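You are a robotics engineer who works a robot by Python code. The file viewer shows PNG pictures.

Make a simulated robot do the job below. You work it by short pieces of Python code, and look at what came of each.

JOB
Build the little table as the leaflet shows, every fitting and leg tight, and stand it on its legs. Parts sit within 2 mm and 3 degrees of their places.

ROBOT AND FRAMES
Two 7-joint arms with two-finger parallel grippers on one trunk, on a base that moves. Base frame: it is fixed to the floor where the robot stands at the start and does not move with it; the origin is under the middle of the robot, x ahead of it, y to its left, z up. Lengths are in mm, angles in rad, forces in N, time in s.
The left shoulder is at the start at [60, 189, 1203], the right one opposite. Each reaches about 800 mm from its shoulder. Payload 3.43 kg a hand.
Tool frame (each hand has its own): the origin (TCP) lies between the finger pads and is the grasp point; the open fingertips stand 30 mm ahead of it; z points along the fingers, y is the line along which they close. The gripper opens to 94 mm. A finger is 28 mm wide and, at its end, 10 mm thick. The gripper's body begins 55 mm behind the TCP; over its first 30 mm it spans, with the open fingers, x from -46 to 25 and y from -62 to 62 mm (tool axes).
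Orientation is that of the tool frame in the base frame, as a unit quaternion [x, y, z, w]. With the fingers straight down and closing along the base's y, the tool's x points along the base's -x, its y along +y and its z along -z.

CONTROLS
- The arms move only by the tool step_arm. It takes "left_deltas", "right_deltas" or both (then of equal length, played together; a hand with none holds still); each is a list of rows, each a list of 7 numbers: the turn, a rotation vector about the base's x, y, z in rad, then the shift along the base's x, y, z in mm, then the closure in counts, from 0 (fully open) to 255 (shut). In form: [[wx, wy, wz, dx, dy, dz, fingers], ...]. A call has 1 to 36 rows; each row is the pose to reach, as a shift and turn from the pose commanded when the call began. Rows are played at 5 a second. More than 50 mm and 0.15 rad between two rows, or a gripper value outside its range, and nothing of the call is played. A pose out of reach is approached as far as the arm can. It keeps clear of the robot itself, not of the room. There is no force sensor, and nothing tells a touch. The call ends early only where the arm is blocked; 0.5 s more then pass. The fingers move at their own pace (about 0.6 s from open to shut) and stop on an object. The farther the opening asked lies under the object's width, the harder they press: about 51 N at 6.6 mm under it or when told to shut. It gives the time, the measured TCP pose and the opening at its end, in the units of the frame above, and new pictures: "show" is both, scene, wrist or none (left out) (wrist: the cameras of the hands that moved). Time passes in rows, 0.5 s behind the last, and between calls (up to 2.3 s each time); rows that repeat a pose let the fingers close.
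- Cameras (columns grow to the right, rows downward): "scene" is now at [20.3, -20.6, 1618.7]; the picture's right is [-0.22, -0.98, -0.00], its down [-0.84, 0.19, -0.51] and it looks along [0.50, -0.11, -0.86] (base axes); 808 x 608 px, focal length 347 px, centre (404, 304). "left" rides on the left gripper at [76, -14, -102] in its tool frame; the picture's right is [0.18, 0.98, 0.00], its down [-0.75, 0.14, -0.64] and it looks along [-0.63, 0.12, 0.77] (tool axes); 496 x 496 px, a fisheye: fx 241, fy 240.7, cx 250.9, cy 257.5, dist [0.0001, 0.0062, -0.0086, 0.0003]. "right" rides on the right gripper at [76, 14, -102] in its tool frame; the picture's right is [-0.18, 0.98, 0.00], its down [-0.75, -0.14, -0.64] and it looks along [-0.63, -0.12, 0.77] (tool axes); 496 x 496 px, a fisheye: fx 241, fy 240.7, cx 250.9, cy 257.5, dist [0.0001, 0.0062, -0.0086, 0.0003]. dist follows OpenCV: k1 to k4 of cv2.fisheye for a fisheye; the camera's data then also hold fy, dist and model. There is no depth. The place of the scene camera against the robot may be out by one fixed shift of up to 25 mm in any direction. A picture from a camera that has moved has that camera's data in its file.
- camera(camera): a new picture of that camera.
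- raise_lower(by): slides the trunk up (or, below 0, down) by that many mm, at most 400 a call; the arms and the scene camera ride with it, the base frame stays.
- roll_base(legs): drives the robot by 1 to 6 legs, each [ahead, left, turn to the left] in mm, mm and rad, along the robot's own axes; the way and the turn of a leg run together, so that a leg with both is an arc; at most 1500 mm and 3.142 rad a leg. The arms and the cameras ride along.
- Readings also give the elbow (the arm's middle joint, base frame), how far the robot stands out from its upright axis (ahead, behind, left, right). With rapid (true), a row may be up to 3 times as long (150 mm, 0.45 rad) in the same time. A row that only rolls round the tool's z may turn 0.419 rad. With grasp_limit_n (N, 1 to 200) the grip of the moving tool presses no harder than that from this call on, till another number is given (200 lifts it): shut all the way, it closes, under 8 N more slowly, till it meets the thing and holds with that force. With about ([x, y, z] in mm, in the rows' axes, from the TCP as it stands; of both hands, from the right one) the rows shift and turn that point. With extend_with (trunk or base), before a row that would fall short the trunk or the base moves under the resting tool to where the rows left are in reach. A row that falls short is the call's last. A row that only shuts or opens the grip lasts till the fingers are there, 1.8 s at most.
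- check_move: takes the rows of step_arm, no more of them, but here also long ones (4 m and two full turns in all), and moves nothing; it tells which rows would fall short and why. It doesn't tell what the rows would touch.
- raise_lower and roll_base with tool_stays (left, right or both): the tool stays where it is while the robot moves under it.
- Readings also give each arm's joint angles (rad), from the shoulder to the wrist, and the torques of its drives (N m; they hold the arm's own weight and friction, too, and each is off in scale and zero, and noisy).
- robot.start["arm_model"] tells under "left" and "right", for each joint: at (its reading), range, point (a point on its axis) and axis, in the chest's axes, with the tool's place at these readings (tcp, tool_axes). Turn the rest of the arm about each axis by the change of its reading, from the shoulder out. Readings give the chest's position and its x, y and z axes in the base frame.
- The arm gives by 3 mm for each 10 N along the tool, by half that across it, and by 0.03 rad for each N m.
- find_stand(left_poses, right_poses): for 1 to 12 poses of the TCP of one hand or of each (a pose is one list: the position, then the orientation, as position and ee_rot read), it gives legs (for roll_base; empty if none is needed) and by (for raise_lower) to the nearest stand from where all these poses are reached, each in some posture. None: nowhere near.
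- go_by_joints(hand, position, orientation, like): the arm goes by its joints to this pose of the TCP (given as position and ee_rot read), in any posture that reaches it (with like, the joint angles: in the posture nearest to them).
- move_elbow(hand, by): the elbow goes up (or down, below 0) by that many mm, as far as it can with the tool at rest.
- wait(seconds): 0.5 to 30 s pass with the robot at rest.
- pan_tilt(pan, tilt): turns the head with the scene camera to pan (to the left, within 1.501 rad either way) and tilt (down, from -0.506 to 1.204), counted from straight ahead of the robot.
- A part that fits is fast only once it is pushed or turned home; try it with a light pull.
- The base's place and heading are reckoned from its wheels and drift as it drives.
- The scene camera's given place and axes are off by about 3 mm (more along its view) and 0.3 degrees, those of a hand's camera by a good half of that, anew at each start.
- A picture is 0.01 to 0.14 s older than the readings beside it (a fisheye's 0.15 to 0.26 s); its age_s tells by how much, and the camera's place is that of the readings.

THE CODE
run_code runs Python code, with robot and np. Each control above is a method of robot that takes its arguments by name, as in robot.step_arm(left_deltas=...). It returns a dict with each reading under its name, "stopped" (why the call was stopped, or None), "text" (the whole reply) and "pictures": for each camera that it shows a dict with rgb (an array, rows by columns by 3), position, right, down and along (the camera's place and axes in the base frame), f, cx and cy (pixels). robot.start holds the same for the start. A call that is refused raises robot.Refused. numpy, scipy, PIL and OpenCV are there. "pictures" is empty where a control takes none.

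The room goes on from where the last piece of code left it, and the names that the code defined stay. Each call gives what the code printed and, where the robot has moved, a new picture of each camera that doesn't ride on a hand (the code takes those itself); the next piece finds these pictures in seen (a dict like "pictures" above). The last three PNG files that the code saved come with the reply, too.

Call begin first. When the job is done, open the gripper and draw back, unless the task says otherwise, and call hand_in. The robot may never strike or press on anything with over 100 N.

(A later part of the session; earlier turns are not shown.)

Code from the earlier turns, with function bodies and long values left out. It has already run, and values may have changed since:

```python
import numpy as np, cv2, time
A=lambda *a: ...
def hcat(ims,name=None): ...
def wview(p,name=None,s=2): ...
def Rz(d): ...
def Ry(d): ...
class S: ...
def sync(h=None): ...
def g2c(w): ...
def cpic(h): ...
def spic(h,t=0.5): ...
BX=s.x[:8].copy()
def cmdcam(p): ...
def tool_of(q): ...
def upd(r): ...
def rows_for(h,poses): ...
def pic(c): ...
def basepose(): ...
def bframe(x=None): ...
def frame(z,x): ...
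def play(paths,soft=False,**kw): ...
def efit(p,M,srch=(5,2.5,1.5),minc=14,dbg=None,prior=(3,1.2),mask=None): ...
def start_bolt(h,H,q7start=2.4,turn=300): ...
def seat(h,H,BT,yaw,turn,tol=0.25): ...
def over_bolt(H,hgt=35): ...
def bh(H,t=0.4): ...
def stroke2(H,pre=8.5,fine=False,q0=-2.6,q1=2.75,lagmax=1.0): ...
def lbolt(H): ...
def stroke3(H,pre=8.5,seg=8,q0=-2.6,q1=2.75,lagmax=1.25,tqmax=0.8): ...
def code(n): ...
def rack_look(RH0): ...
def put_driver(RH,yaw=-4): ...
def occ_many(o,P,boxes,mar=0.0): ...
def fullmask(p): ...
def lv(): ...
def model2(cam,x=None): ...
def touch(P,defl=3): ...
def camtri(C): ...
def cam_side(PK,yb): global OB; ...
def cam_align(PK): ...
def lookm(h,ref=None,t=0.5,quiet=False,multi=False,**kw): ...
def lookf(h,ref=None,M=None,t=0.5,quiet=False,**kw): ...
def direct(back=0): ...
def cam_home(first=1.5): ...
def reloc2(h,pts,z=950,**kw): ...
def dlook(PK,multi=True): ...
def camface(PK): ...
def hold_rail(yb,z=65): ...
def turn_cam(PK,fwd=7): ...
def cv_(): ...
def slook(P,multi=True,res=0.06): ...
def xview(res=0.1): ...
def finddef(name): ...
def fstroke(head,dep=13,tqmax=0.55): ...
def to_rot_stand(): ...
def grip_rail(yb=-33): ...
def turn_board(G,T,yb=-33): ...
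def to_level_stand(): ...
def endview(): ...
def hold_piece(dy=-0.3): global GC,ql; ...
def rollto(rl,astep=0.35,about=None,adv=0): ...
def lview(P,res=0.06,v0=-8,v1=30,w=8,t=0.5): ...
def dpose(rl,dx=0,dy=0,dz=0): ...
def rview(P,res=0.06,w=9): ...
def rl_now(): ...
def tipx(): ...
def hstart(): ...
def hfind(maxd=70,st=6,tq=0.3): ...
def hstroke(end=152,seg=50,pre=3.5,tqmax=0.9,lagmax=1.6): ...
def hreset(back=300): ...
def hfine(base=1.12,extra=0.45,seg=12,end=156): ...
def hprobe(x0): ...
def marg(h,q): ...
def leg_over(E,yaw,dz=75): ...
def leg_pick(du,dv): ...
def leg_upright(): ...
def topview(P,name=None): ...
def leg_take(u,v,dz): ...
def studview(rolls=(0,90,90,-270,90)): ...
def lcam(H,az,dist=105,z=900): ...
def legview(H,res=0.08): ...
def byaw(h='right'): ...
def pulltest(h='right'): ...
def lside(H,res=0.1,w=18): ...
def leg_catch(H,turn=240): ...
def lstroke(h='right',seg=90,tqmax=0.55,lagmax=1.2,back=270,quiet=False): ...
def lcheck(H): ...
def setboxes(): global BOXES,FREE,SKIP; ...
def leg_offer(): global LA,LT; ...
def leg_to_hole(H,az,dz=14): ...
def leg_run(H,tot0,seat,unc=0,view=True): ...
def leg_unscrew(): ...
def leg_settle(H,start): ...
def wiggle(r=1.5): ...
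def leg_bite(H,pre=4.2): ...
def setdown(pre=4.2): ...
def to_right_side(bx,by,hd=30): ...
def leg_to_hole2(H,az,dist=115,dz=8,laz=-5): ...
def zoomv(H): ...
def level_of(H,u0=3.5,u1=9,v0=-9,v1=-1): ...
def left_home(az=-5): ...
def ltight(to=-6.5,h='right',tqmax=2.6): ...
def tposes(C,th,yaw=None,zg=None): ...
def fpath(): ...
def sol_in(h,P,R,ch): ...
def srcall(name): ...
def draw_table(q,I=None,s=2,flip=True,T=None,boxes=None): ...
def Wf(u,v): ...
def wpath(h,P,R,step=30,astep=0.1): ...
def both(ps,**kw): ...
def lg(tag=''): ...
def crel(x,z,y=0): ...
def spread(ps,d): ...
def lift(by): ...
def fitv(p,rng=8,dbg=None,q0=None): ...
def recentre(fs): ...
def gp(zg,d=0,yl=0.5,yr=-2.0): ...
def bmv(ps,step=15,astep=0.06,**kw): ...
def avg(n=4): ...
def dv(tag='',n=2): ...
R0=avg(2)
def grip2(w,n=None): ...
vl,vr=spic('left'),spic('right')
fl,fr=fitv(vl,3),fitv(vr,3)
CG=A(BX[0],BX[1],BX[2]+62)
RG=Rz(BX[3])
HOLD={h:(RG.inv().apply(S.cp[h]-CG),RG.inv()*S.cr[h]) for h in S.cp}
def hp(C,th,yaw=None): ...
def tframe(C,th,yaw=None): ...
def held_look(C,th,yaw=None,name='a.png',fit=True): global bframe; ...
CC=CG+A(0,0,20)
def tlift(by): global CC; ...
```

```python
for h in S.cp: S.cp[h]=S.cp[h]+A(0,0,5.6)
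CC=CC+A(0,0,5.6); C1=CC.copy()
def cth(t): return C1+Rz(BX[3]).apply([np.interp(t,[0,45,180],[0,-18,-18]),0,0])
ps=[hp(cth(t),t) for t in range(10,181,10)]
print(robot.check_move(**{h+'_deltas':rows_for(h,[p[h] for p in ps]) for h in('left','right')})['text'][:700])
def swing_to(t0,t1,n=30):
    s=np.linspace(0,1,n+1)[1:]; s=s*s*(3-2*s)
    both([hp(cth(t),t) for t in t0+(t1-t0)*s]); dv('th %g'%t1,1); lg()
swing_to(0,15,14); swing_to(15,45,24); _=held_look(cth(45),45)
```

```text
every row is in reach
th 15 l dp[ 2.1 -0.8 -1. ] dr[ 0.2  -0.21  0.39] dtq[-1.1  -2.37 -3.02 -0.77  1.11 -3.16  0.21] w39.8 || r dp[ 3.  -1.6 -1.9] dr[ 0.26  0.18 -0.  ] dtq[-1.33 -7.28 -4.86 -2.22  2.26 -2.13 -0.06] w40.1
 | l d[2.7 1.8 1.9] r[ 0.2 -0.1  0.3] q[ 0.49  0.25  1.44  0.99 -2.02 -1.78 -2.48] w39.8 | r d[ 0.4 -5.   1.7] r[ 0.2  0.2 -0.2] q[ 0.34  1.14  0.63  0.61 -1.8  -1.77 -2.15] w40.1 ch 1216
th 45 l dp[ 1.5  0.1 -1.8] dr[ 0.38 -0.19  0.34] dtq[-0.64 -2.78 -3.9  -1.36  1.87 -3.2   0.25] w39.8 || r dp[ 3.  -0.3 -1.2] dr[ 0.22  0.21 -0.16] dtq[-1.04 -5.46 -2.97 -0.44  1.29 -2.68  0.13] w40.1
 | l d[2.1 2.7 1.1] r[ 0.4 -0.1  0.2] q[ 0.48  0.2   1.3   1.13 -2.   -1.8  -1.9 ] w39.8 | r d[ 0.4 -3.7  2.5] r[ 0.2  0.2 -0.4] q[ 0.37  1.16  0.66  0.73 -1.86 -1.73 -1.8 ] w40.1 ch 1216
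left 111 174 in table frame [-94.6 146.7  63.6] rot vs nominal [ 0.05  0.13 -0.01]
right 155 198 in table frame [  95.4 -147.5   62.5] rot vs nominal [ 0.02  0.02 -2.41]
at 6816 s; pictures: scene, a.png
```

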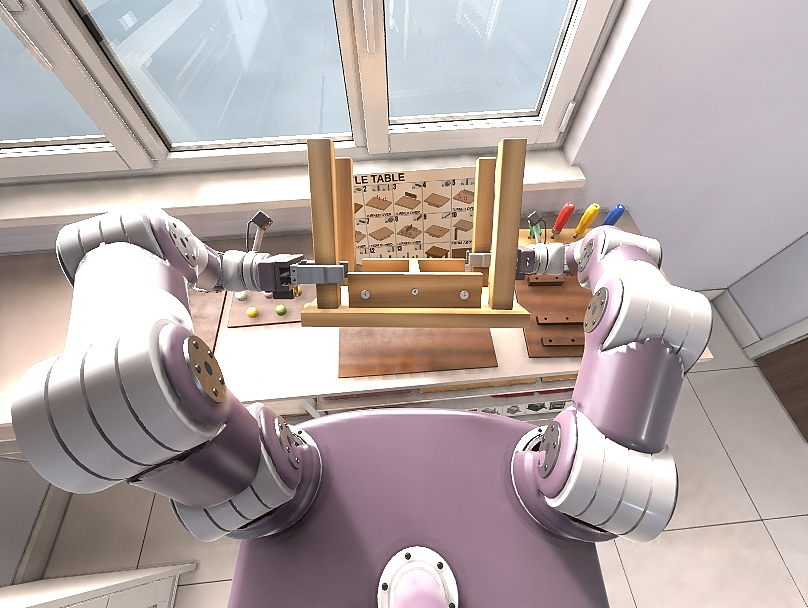

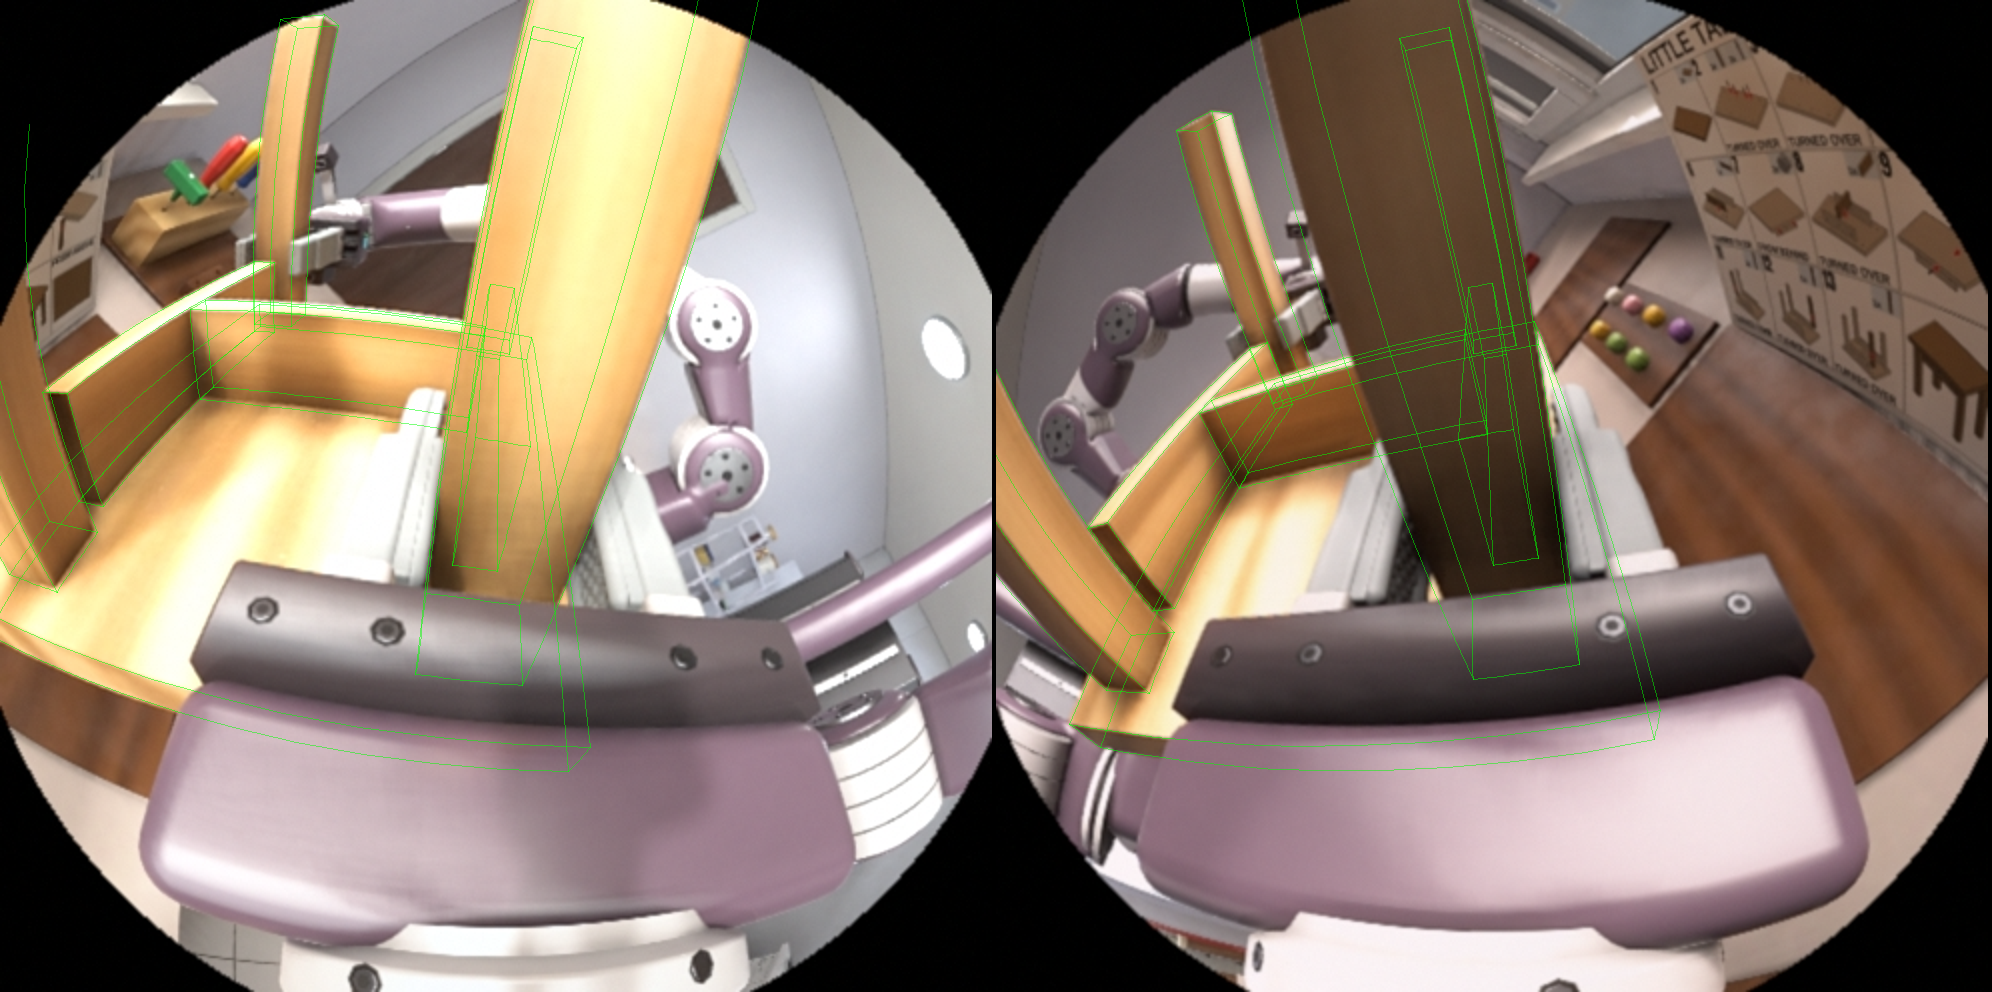

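```python
swing_to(45,70,20); swing_to(70,90,18); _=held_look(cth(90),90)
```

```text
th 70 l dp[ 1.6  0.7 -2.8] dr[ 0.28 -0.37  0.52] dtq[-0.6  -3.94 -4.41 -1.99  2.28 -2.8   0.28] w39.8 || r dp[ 3.6 -1.2 -2.6] dr[ 0.22  0.35 -0.26] dtq[-1.2  -3.99 -1.6   0.79  0.43 -3.26  0.18] w40.1
 | l d[2.1 3.3 0.1] r[ 0.3 -0.2  0.4] q[ 0.44  0.28  1.14  1.13 -1.94 -1.81 -1.39] w39.8 | r d[ 1.  -4.6  1. ] r[ 0.2  0.3 -0.5] q[ 0.39  1.14  0.68  0.85 -1.92 -1.7  -1.49] w40.1 ch 1216
th 90 l dp[1.4 0.4 0. ] dr[ 0.42 -0.46  0.31] dtq[-0.32 -5.25 -4.84 -2.61  2.67 -2.28  0.3 ] w39.8 || r dp[ 3.2 -0.2 -1.8] dr[ 0.43  0.44 -0.14] dtq[-1.32 -2.81 -0.46  1.81 -0.01 -3.62  0.14] w40.1
 | l d[1.9 3.  2.9] r[ 0.4 -0.3  0.2] q[ 0.4   0.4   1.    1.09 -1.9  -1.81 -0.97] w39.8 | r d[ 0.5 -3.6  1.8] r[ 0.4  0.4 -0.4] q[ 0.42  1.09  0.72  0.97 -1.97 -1.67 -1.25] w40.1 ch 1216
left 117 160 in table frame [-95.  145.4  62.7] rot vs nominal [-0.01 -0.02  0.24]
right 98 195 in table frame [  95.5 -149.2   62. ] rot vs nominal [ 0.58 -0.08 -2.87]
at 6825 s; pictures: scene, a.png
```

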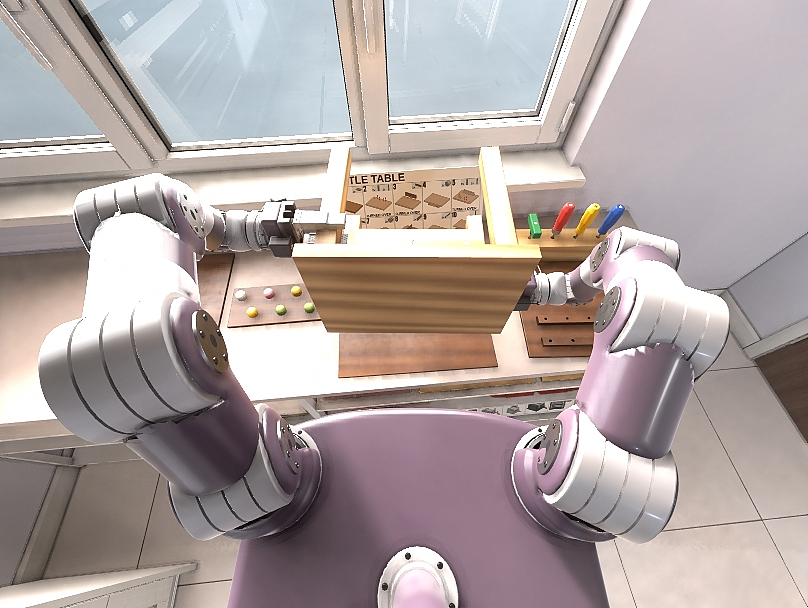

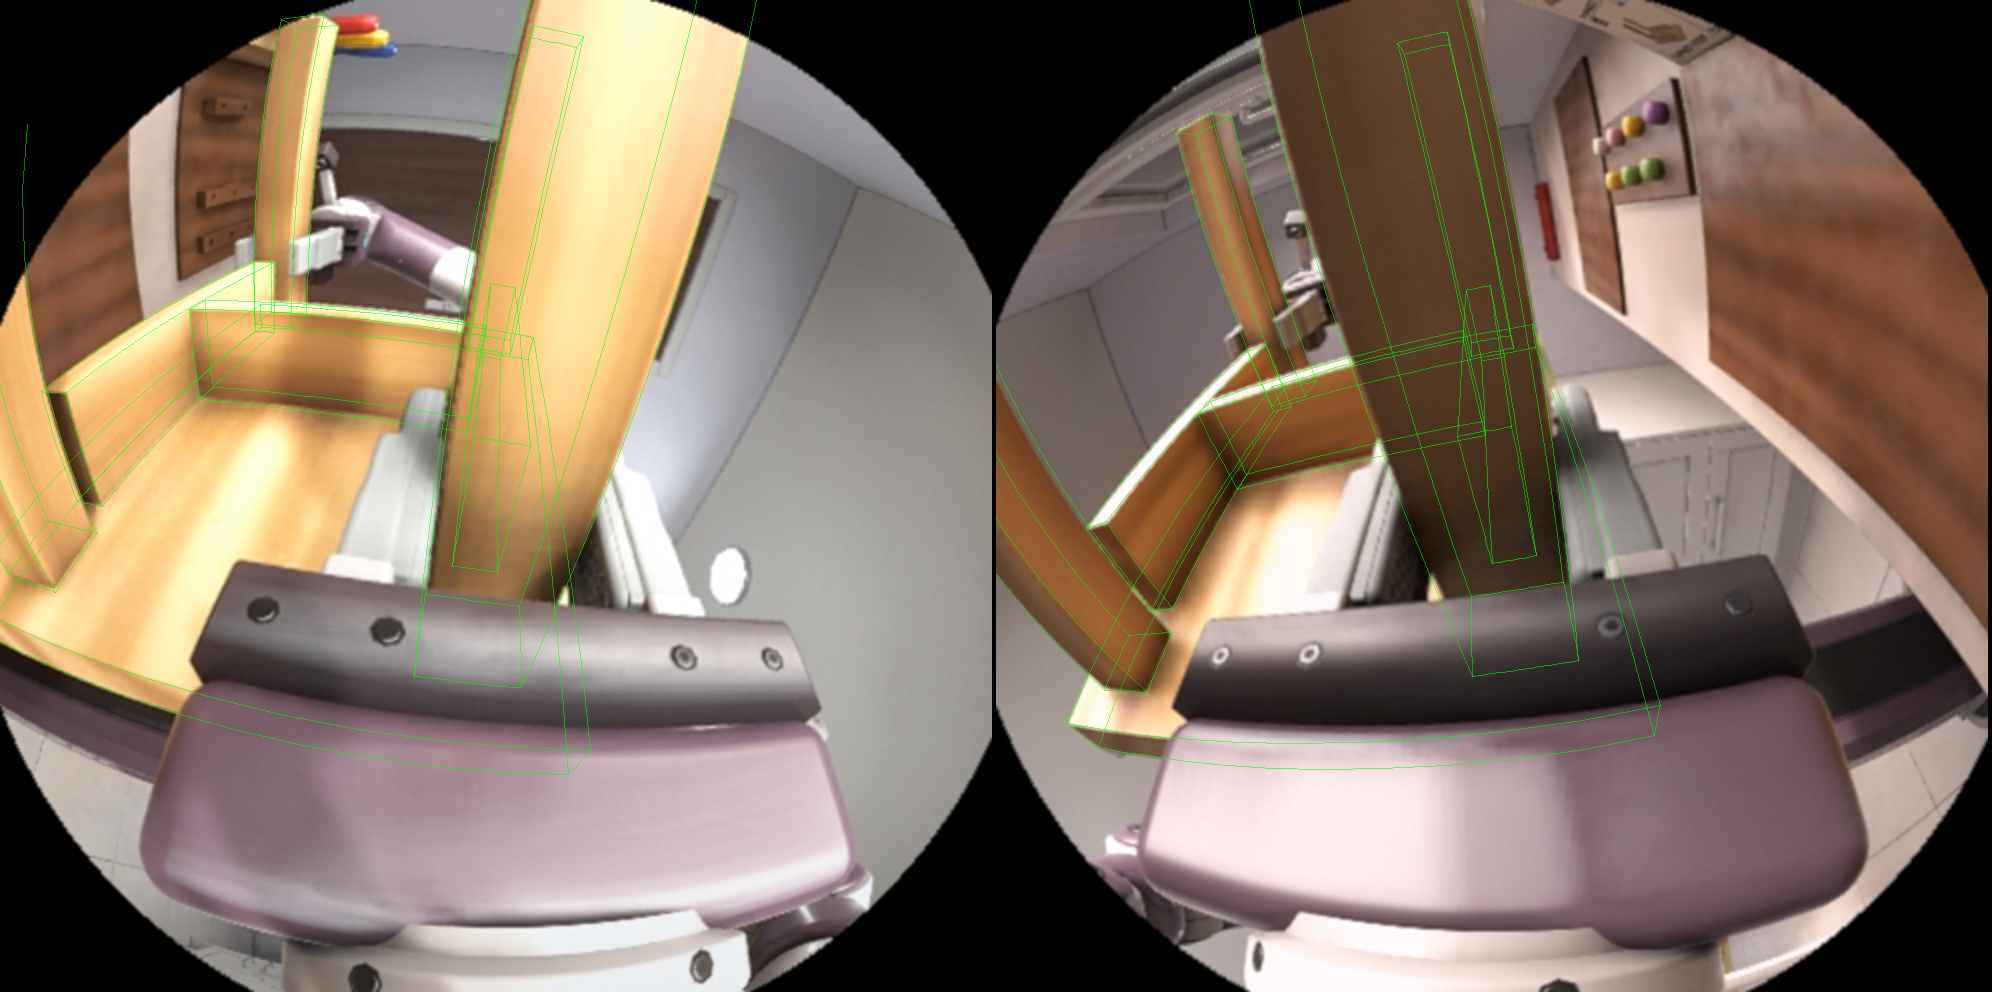

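```python
swing_to(90,120,22); swing_to(120,150,22); swing_to(150,180,22); _=held_look(cth(180),180)
```

```text
th 120 l dp[ 1.4 -0.5 -1.9] dr[ 0.43 -0.39  0.44] dtq[-0.1  -7.45 -5.11 -3.04  2.72 -1.9   0.26] w39.8 || r dp[ 3.9 -0.7 -2.9] dr[ 0.1   0.34 -0.26] dtq[-0.89 -1.26  0.64  3.1  -0.51 -3.87  0.13] w40.1
 | l d[1.9 2.1 0.9] r[ 0.4 -0.3  0.3] q[ 0.36  0.64  0.8   0.99 -1.85 -1.81 -0.39] w39.8 | r d[ 1.3 -4.1  0.7] r[ 0.1  0.3 -0.5] q[ 0.46  0.97  0.76  1.18 -2.05 -1.63 -0.86] w40.1 ch 1216
th 150 l dp[ 1.1 -0.5 -1.8] dr[ 0.45 -0.43  0.25] dtq[-0.04 -9.26 -5.55 -3.55  2.89 -1.84  0.21] w39.8 || r dp[ 2.9 -1.3 -2.1] dr[ 0.34  0.27 -0.07] dtq[-0.68  0.22  1.1   4.13 -0.92 -3.9   0.02] w40.1
 | l d[1.6 2.2 1.1] r[ 0.4 -0.3  0.1] q[ 0.34  0.89  0.63  0.89 -1.82 -1.8   0.17] w39.8 | r d[ 0.3 -4.7  1.6] r[ 0.3  0.3 -0.3] q[ 0.5   0.83  0.76  1.4  -2.11 -1.62 -0.4 ] w40.1 ch 1216
th 180 l dp[ 1.2  0.2 -2.2] dr[ 0.53 -0.16  0.  ] dtq[-0.14 -9.81 -5.17 -3.37  2.66 -1.96  0.04] w39.8 || r dp[ 1.5 -0.1 -2.8] dr[0.35 0.09 0.26] dtq[-0.61  1.03  0.42  4.2  -0.4  -3.98 -0.12] w40.1
 | l d[1.7 2.8 0.6] r[ 0.5 -0.  -0.1] q[ 0.33  1.11  0.5   0.83 -1.82 -1.78  0.68] w39.8 | r d[-1.1 -3.5  0.8] r[0.3 0.1 0. ] q[ 0.52  0.71  0.7   1.57 -2.13 -1.65  0.12] w40.1 ch 1216
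left 118 154 in table frame [-94.8 145.   61.4] rot vs nominal [-0.09 -0.28  0.16]
right 117 164 in table frame [  94.7 -147.8   62.4] rot vs nominal [ 0.05 -0.08 -2.55]
at 6842 s; pictures: scene, a.png
```

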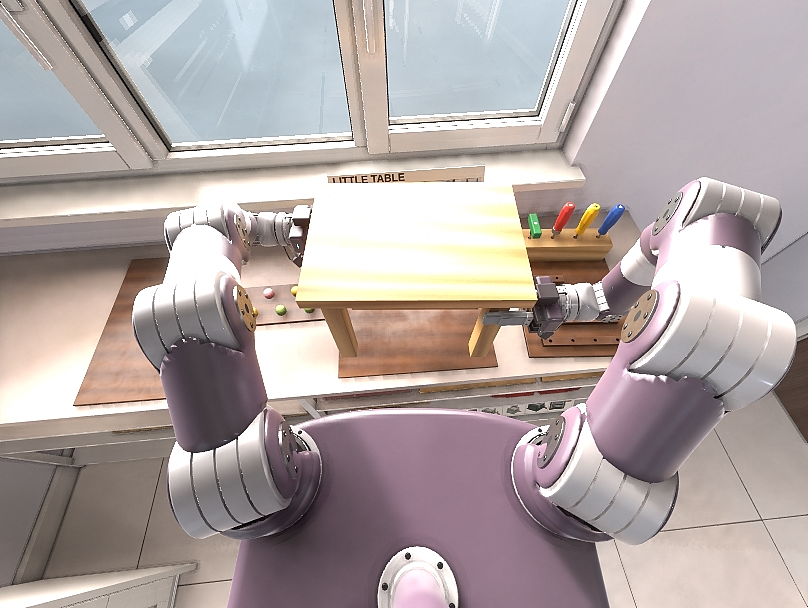

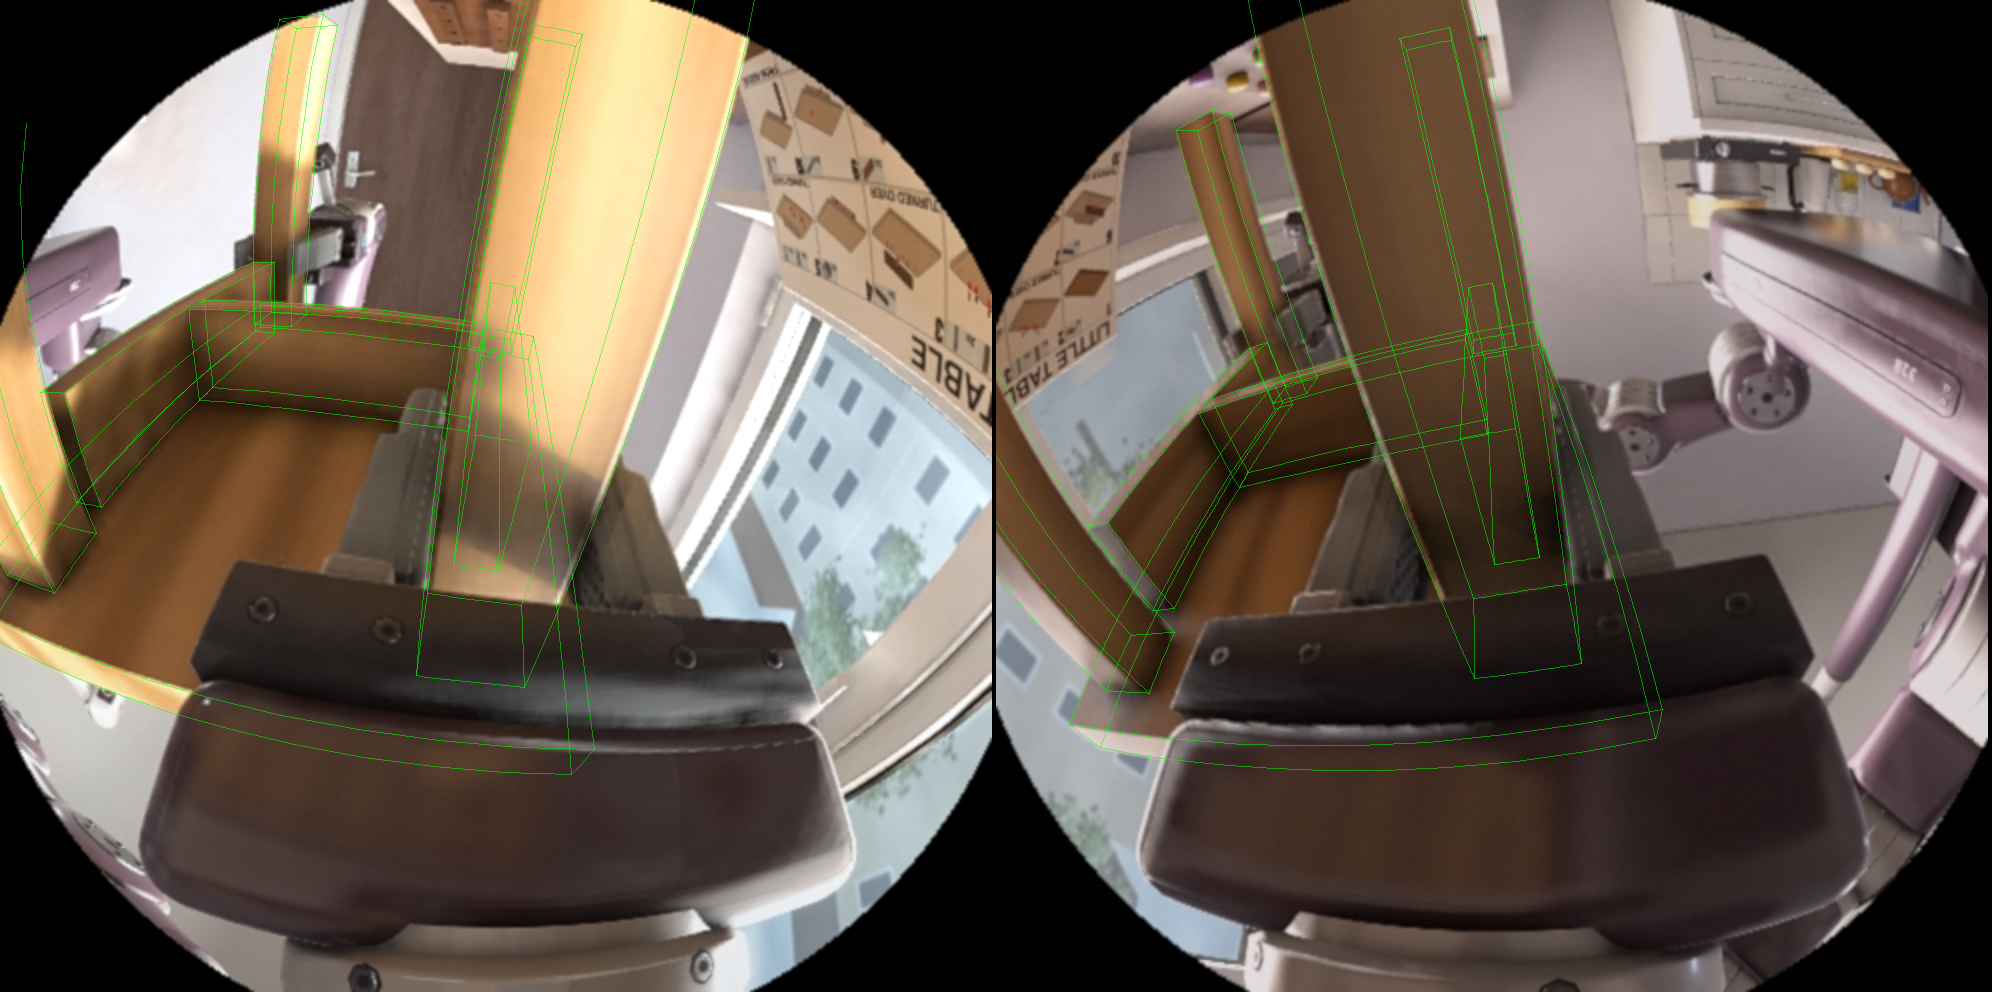

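```python
Ca=cth(180); Cb=A(588,-244,Ca[2]); YW=0.5
s=np.linspace(0,1,17)[1:]; s=s*s*(3-2*s)
both([hp(Ca+(Cb-Ca)*k,180,BX[3]+(YW-BX[3])*k) for k in s]); dv('over',1); lg()
CC=Cb.copy()
def tlift(by):
    global CC
    p0=np.mean([S.pos[h][2] for h in S.pos]); upd(robot.raise_lower(by=float(by)))
    for h in S.cp: S.cp[h]=S.cp[h]+A(0,0,by)
    CC=CC+A(0,0,by); lg('lift %.1f'%(np.mean([S.pos[h][2] for h in S.pos])-p0))
tlift(-85); print(CC, 'feet',CC[2]-207.5); dv('low',2)
ps=pic('scene'); T=tframe(CC,180,YW)
I=draw_table(ps,s=4,flip=False,T=T); I.crop((260*4,150*4,620*4,400*4)).save('a.png')
```

```text
over l dp[ 1.8 -0.2 -2.7] dr[ 0.18 -0.23  0.14] dtq[  0.1  -10.86  -5.81  -4.07   3.13  -1.58   0.16] w39.8 || r dp[ 3.8  0.1 -1.8] dr[0.14 0.17 0.12] dtq[-0.77 -1.3  -1.03  2.81 -0.01 -3.76 -0.16] w40.1
 | l d[2.3 2.4 0.1] r[ 0.2 -0.1  0. ] q[ 0.32  1.2   0.42  0.75 -1.76 -1.76  0.76] w39.8 | r d[ 1.2 -3.3  1.8] r[ 0.1  0.2 -0.1] q[ 0.46  0.83  0.6   1.4  -2.12 -1.73  0.26] w40.1 ch 1216
lift -83.7 | l d[0.2 2.4 2. ] r[ 0.3 -0.2  0.1] q[ 0.32  1.21  0.45  0.7  -1.76 -1.76  0.76] w39.8 | r d[ 1.1 -3.7  2.6] r[ 0.2  0.1 -0.2] q[ 0.46  0.84  0.62  1.37 -2.12 -1.73  0.26] w40.1 ch 1138
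[ 588.  -244.   982.5] feet 775.0
low l dp[ 0.  -0.2 -1.2] dr[ 0.09 -0.31  0.19] dtq[ -0.15 -10.67  -5.83  -4.18   3.11  -1.75   0.26] w39.8 || r dp[ 4.1 -0.3 -1.3] dr[0.14 0.03 0.04] dtq[-0.76 -1.42 -0.8   2.52  0.05 -3.66 -0.14] w40.1
at 6848 s; pictures: scene, a.png
```

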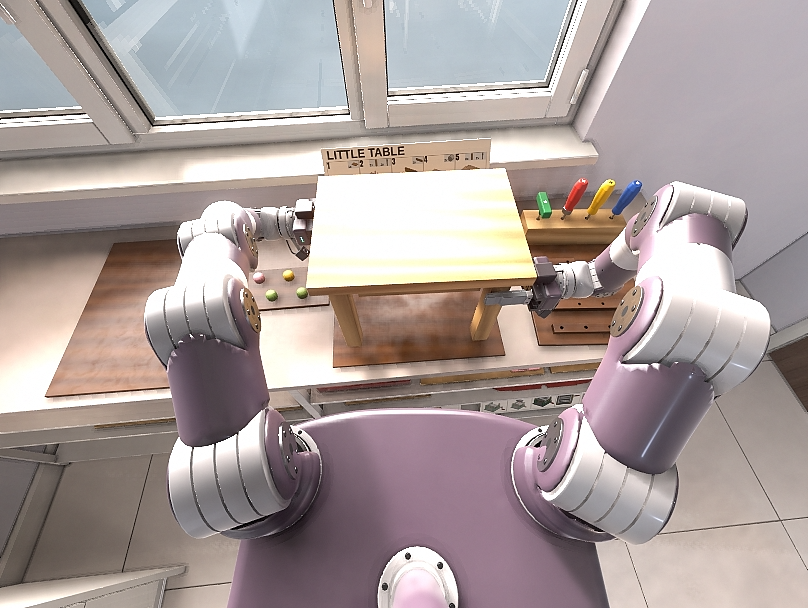

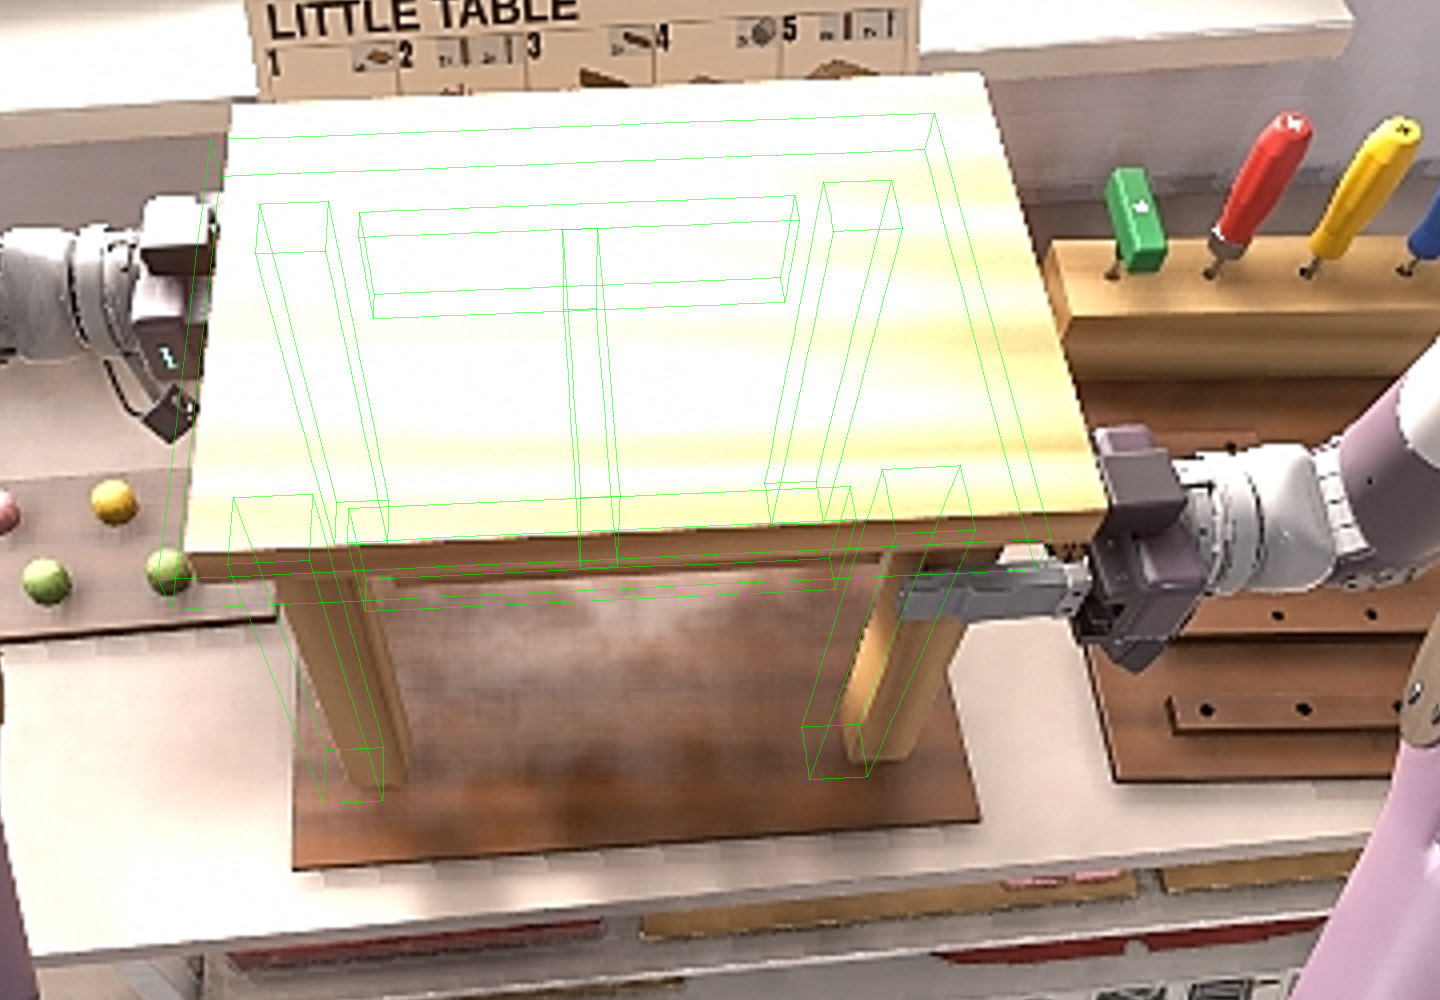

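```python
def tl(): return 'z %.1f  L q5 %.2f q6 %.2f | R q5 %.2f q6 %.2f q2 %.1f %.1f'%(CC[2],S.tq['left'][4],S.tq['left'][5],S.tq['right'][4],S.tq['right'][5],S.tq['left'][1],S.tq['right'][1])
def dn(d,n=2):
    global CC
    both([hp(CC-A(0,0,d*k),180,YW) for k in np.linspace(0,1,n+1)[1:]]); CC=CC-A(0,0,d); print(tl())
print(tl()); dn(10,6)
for i in range(14):
    dn(2 if S.tq['right'][5]<-4.0 else 1)
    if S.tq['right'][5]>-1.9 or S.tq['left'][4]<1.1: break
dv('down',2); lg()
```

```text
z 982.5  L q5 3.42 q6 -2.76 | R q5 0.58 q6 -4.60 q2 -18.3 -19.9
z 972.5  L q5 3.52 q6 -2.50 | R q5 0.19 q6 -4.66 q2 -18.6 -20.2
z 970.5  L q5 3.42 q6 -2.67 | R q5 0.49 q6 -4.75 q2 -18.5 -20.1
z 968.5  L q5 3.43 q6 -2.46 | R q5 0.24 q6 -4.89 q2 -18.5 -19.4
z 966.5  L q5 3.58 q6 -2.41 | R q5 0.05 q6 -4.98 q2 -18.6 -19.9
z 964.5  L q5 3.51 q6 -2.32 | R q5 -0.06 q6 -4.89 q2 -18.7 -19.3
z 962.5  L q5 3.57 q6 -2.58 | R q5 0.17 q6 -4.75 q2 -18.5 -19.9
z 960.5  L q5 3.45 q6 -2.52 | R q5 0.18 q6 -4.90 q2 -18.4 -20.6
z 958.5  L q5 2.84 q6 -1.90 | R q5 -0.20 q6 -4.34 q2 -16.6 -18.6
z 956.5  L q5 2.14 q6 -0.89 | R q5 -0.45 q6 -3.09 q2 -14.2 -17.2
z 955.5  L q5 1.62 q6 -0.57 | R q5 -0.72 q6 -1.89 q2 -12.9 -15.1
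down l dp[-1.3 -2.7  3.1] dr[ 0.2   0.03 -0.08] dtq[ 1.35 -4.31 -1.27 -1.38  0.52  0.93 -0.1 ] w39.8 || r dp[1.1 0.1 2. ] dr[ 0.34 -0.24  0.25] dtq[-0.68  2.98  2.08  2.85 -1.25 -0.65 -0.26] w40.1
 | l d[-0.8 -0.1  5.9] r[ 0.2  0.1 -0.2] q[ 0.32  1.3   0.42  0.64 -1.76 -1.75  0.77] w39.8 | r d[-1.5 -3.3  5.6] r[ 0.3 -0.3  0. ] q[ 0.46  0.92  0.62  1.32 -2.11 -1.72  0.24] w40.1 ch 1138
at 6858 s; pictures: scene
```

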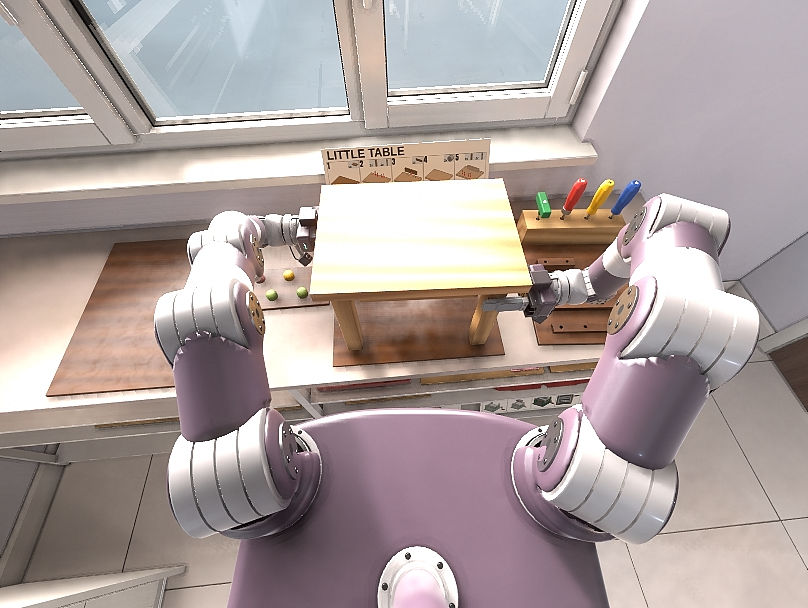

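```python
grip2(46,200); grip2(70); dv('open',1)
CF=CC+A(0,0,3.5)
_=held_look(CF,180,YW,'b.png')
E0={h:(S.cp[h].copy(),S.cr[h]) for h in S.cp}
both([spread(E0,d) for d in np.linspace(0,85,9)[1:]]); lg()
_=held_look(CF,180,YW)
```

```text
open l dp[ 0.3  0.1 -1.4] dr[-0.18 -0.01  0.08] dtq[ 0.02 -4.9  -1.67 -1.58  0.42  0.24  0.  ] w70.0 || r dp[ 1.2  1.  -1.8] dr[-0.15 -0.2  -0.2 ] dtq[ 0.09  3.05  1.73  2.33 -0.52 -0.28  0.04] w70.1
left 127 175 in table frame [-93.1 146.6  65.2] rot vs nominal [-0.22 -0.26 -0.84]
right 124 202 in table frame [  94.9 -148.4   65.9] rot vs nominal [ 0.05 -0.37 -3.39]
 | l d[-0.6  3.3  1.5] r[-0.   0.2  0. ] q[ 0.47  1.54  0.2   0.45 -1.82 -1.9   0.91] w70.0 | r d[-0.7 -2.7  0. ] r[-0.2 -0.2 -0.4] q[ 0.62  1.08  0.49  1.11 -2.25 -1.87  0.34] w70.1 ch 1138
left 140 244 in table frame [-92.7 234.   66.2] rot vs nominal [-0.38  0.12 -0.97]
right 170 244 in table frame [  90.6 -234.1   65.8] rot vs nominal [ 0.12 -0.36 -3.34]
at 6863 s; pictures: scene, b.png, a.png
```

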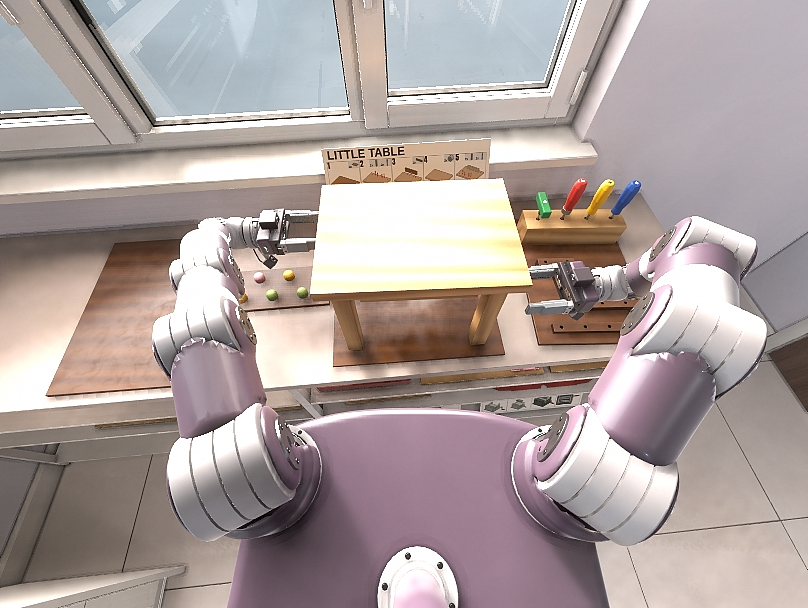

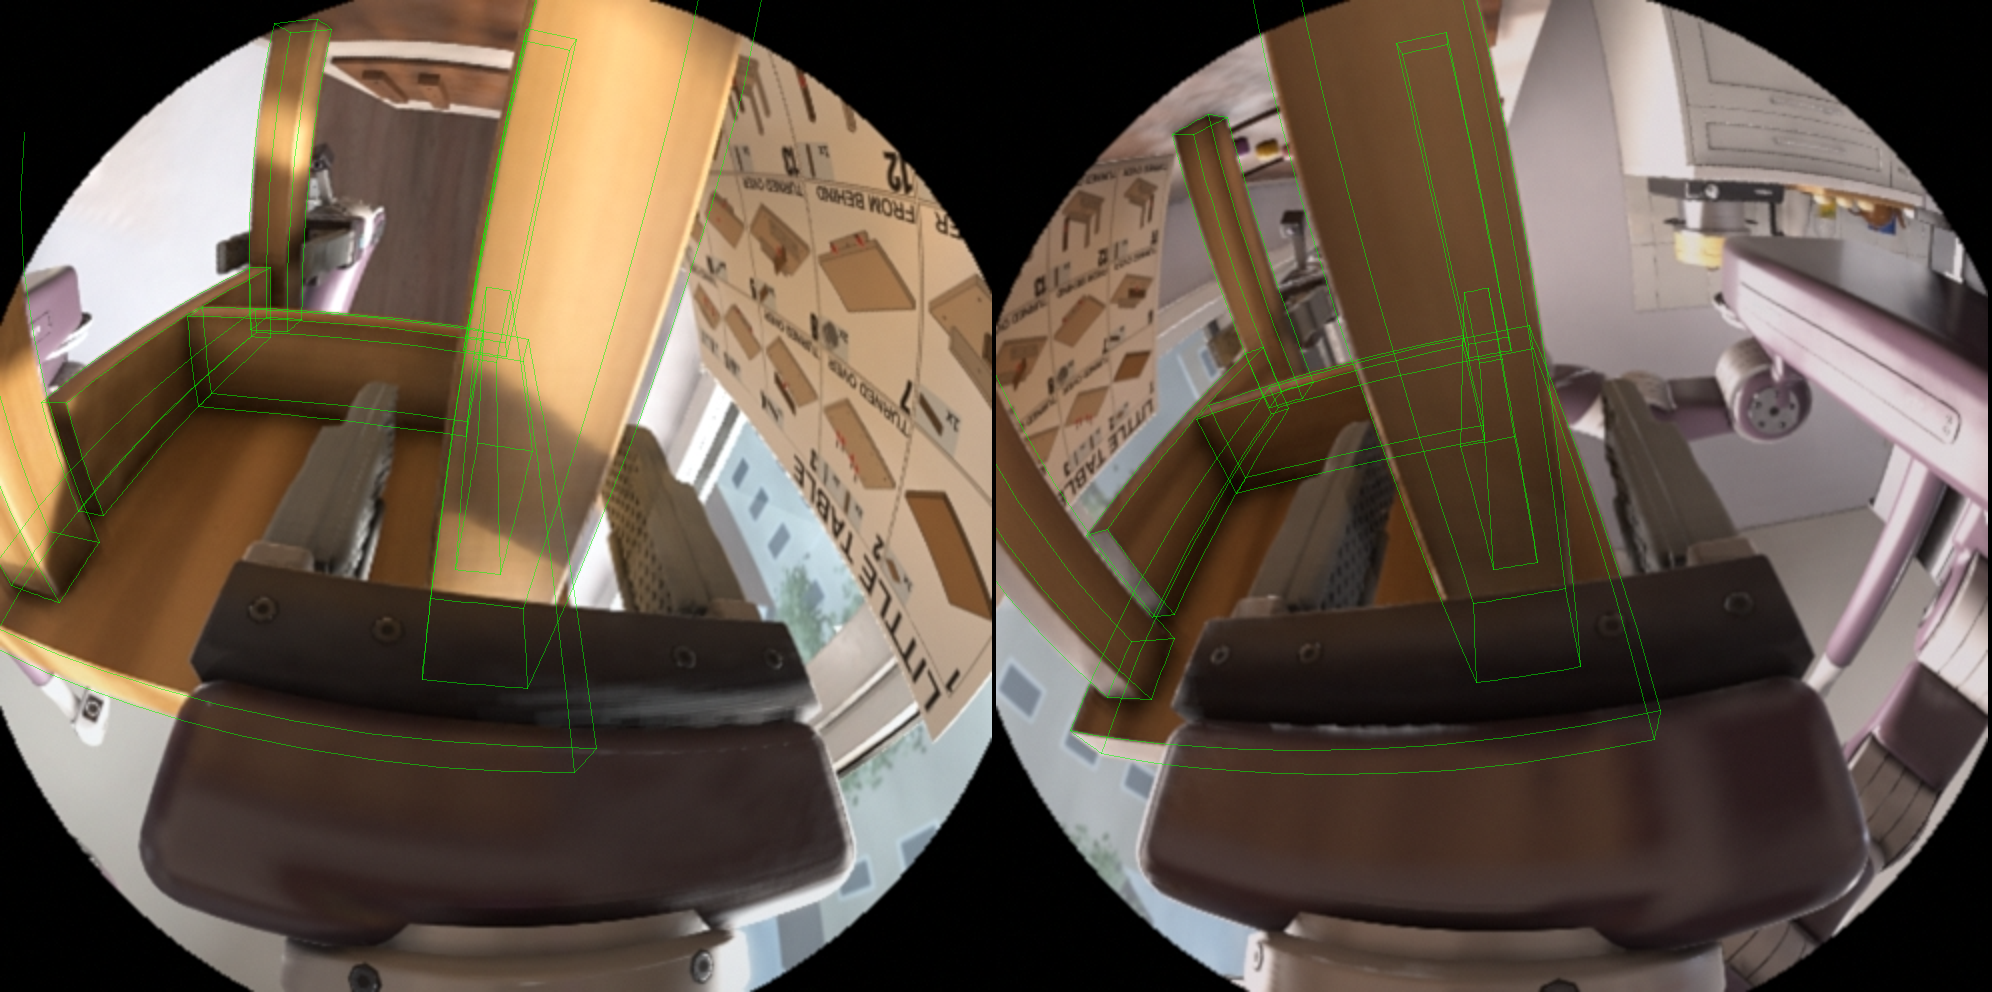

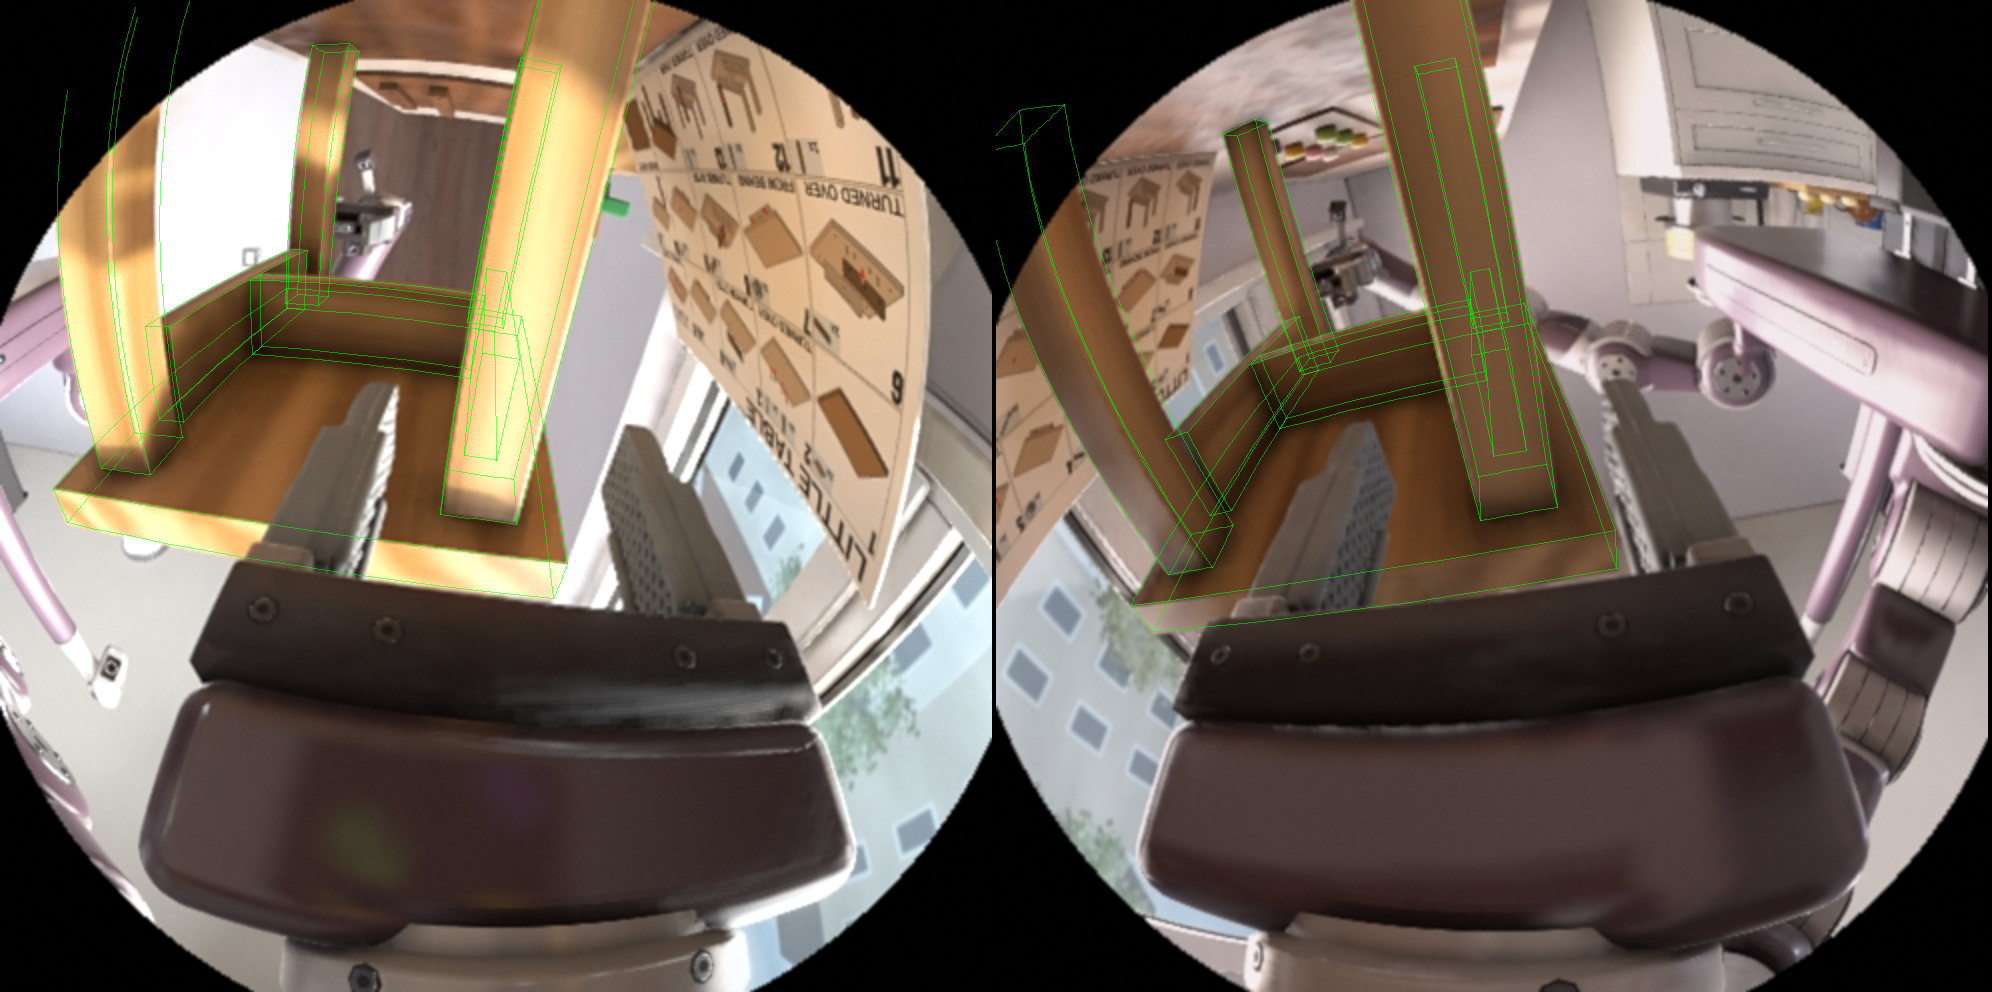

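```python
pl,pr=spic('left'),cpic('right')
hcat([wview(pl),wview(pr)],'b.png')
upd(robot.roll_base(legs=[[-420.,0.,0.]])); sync(); print(basepose()); lg()
```

```text
[-305.787 -195.319   -0.052]
 | l d[0. 0. 0.] r[0. 0. 0.] q[ 0.47  1.54  0.2   0.45 -1.82 -1.9   0.9 ] w70.0 | r d[0. 0. 0.] r[0. 0. 0.] q[ 0.62  1.07  0.5   1.12 -2.25 -1.87  0.34] w70.1 ch 1139
at 6867 s; pictures: scene, b.png
```

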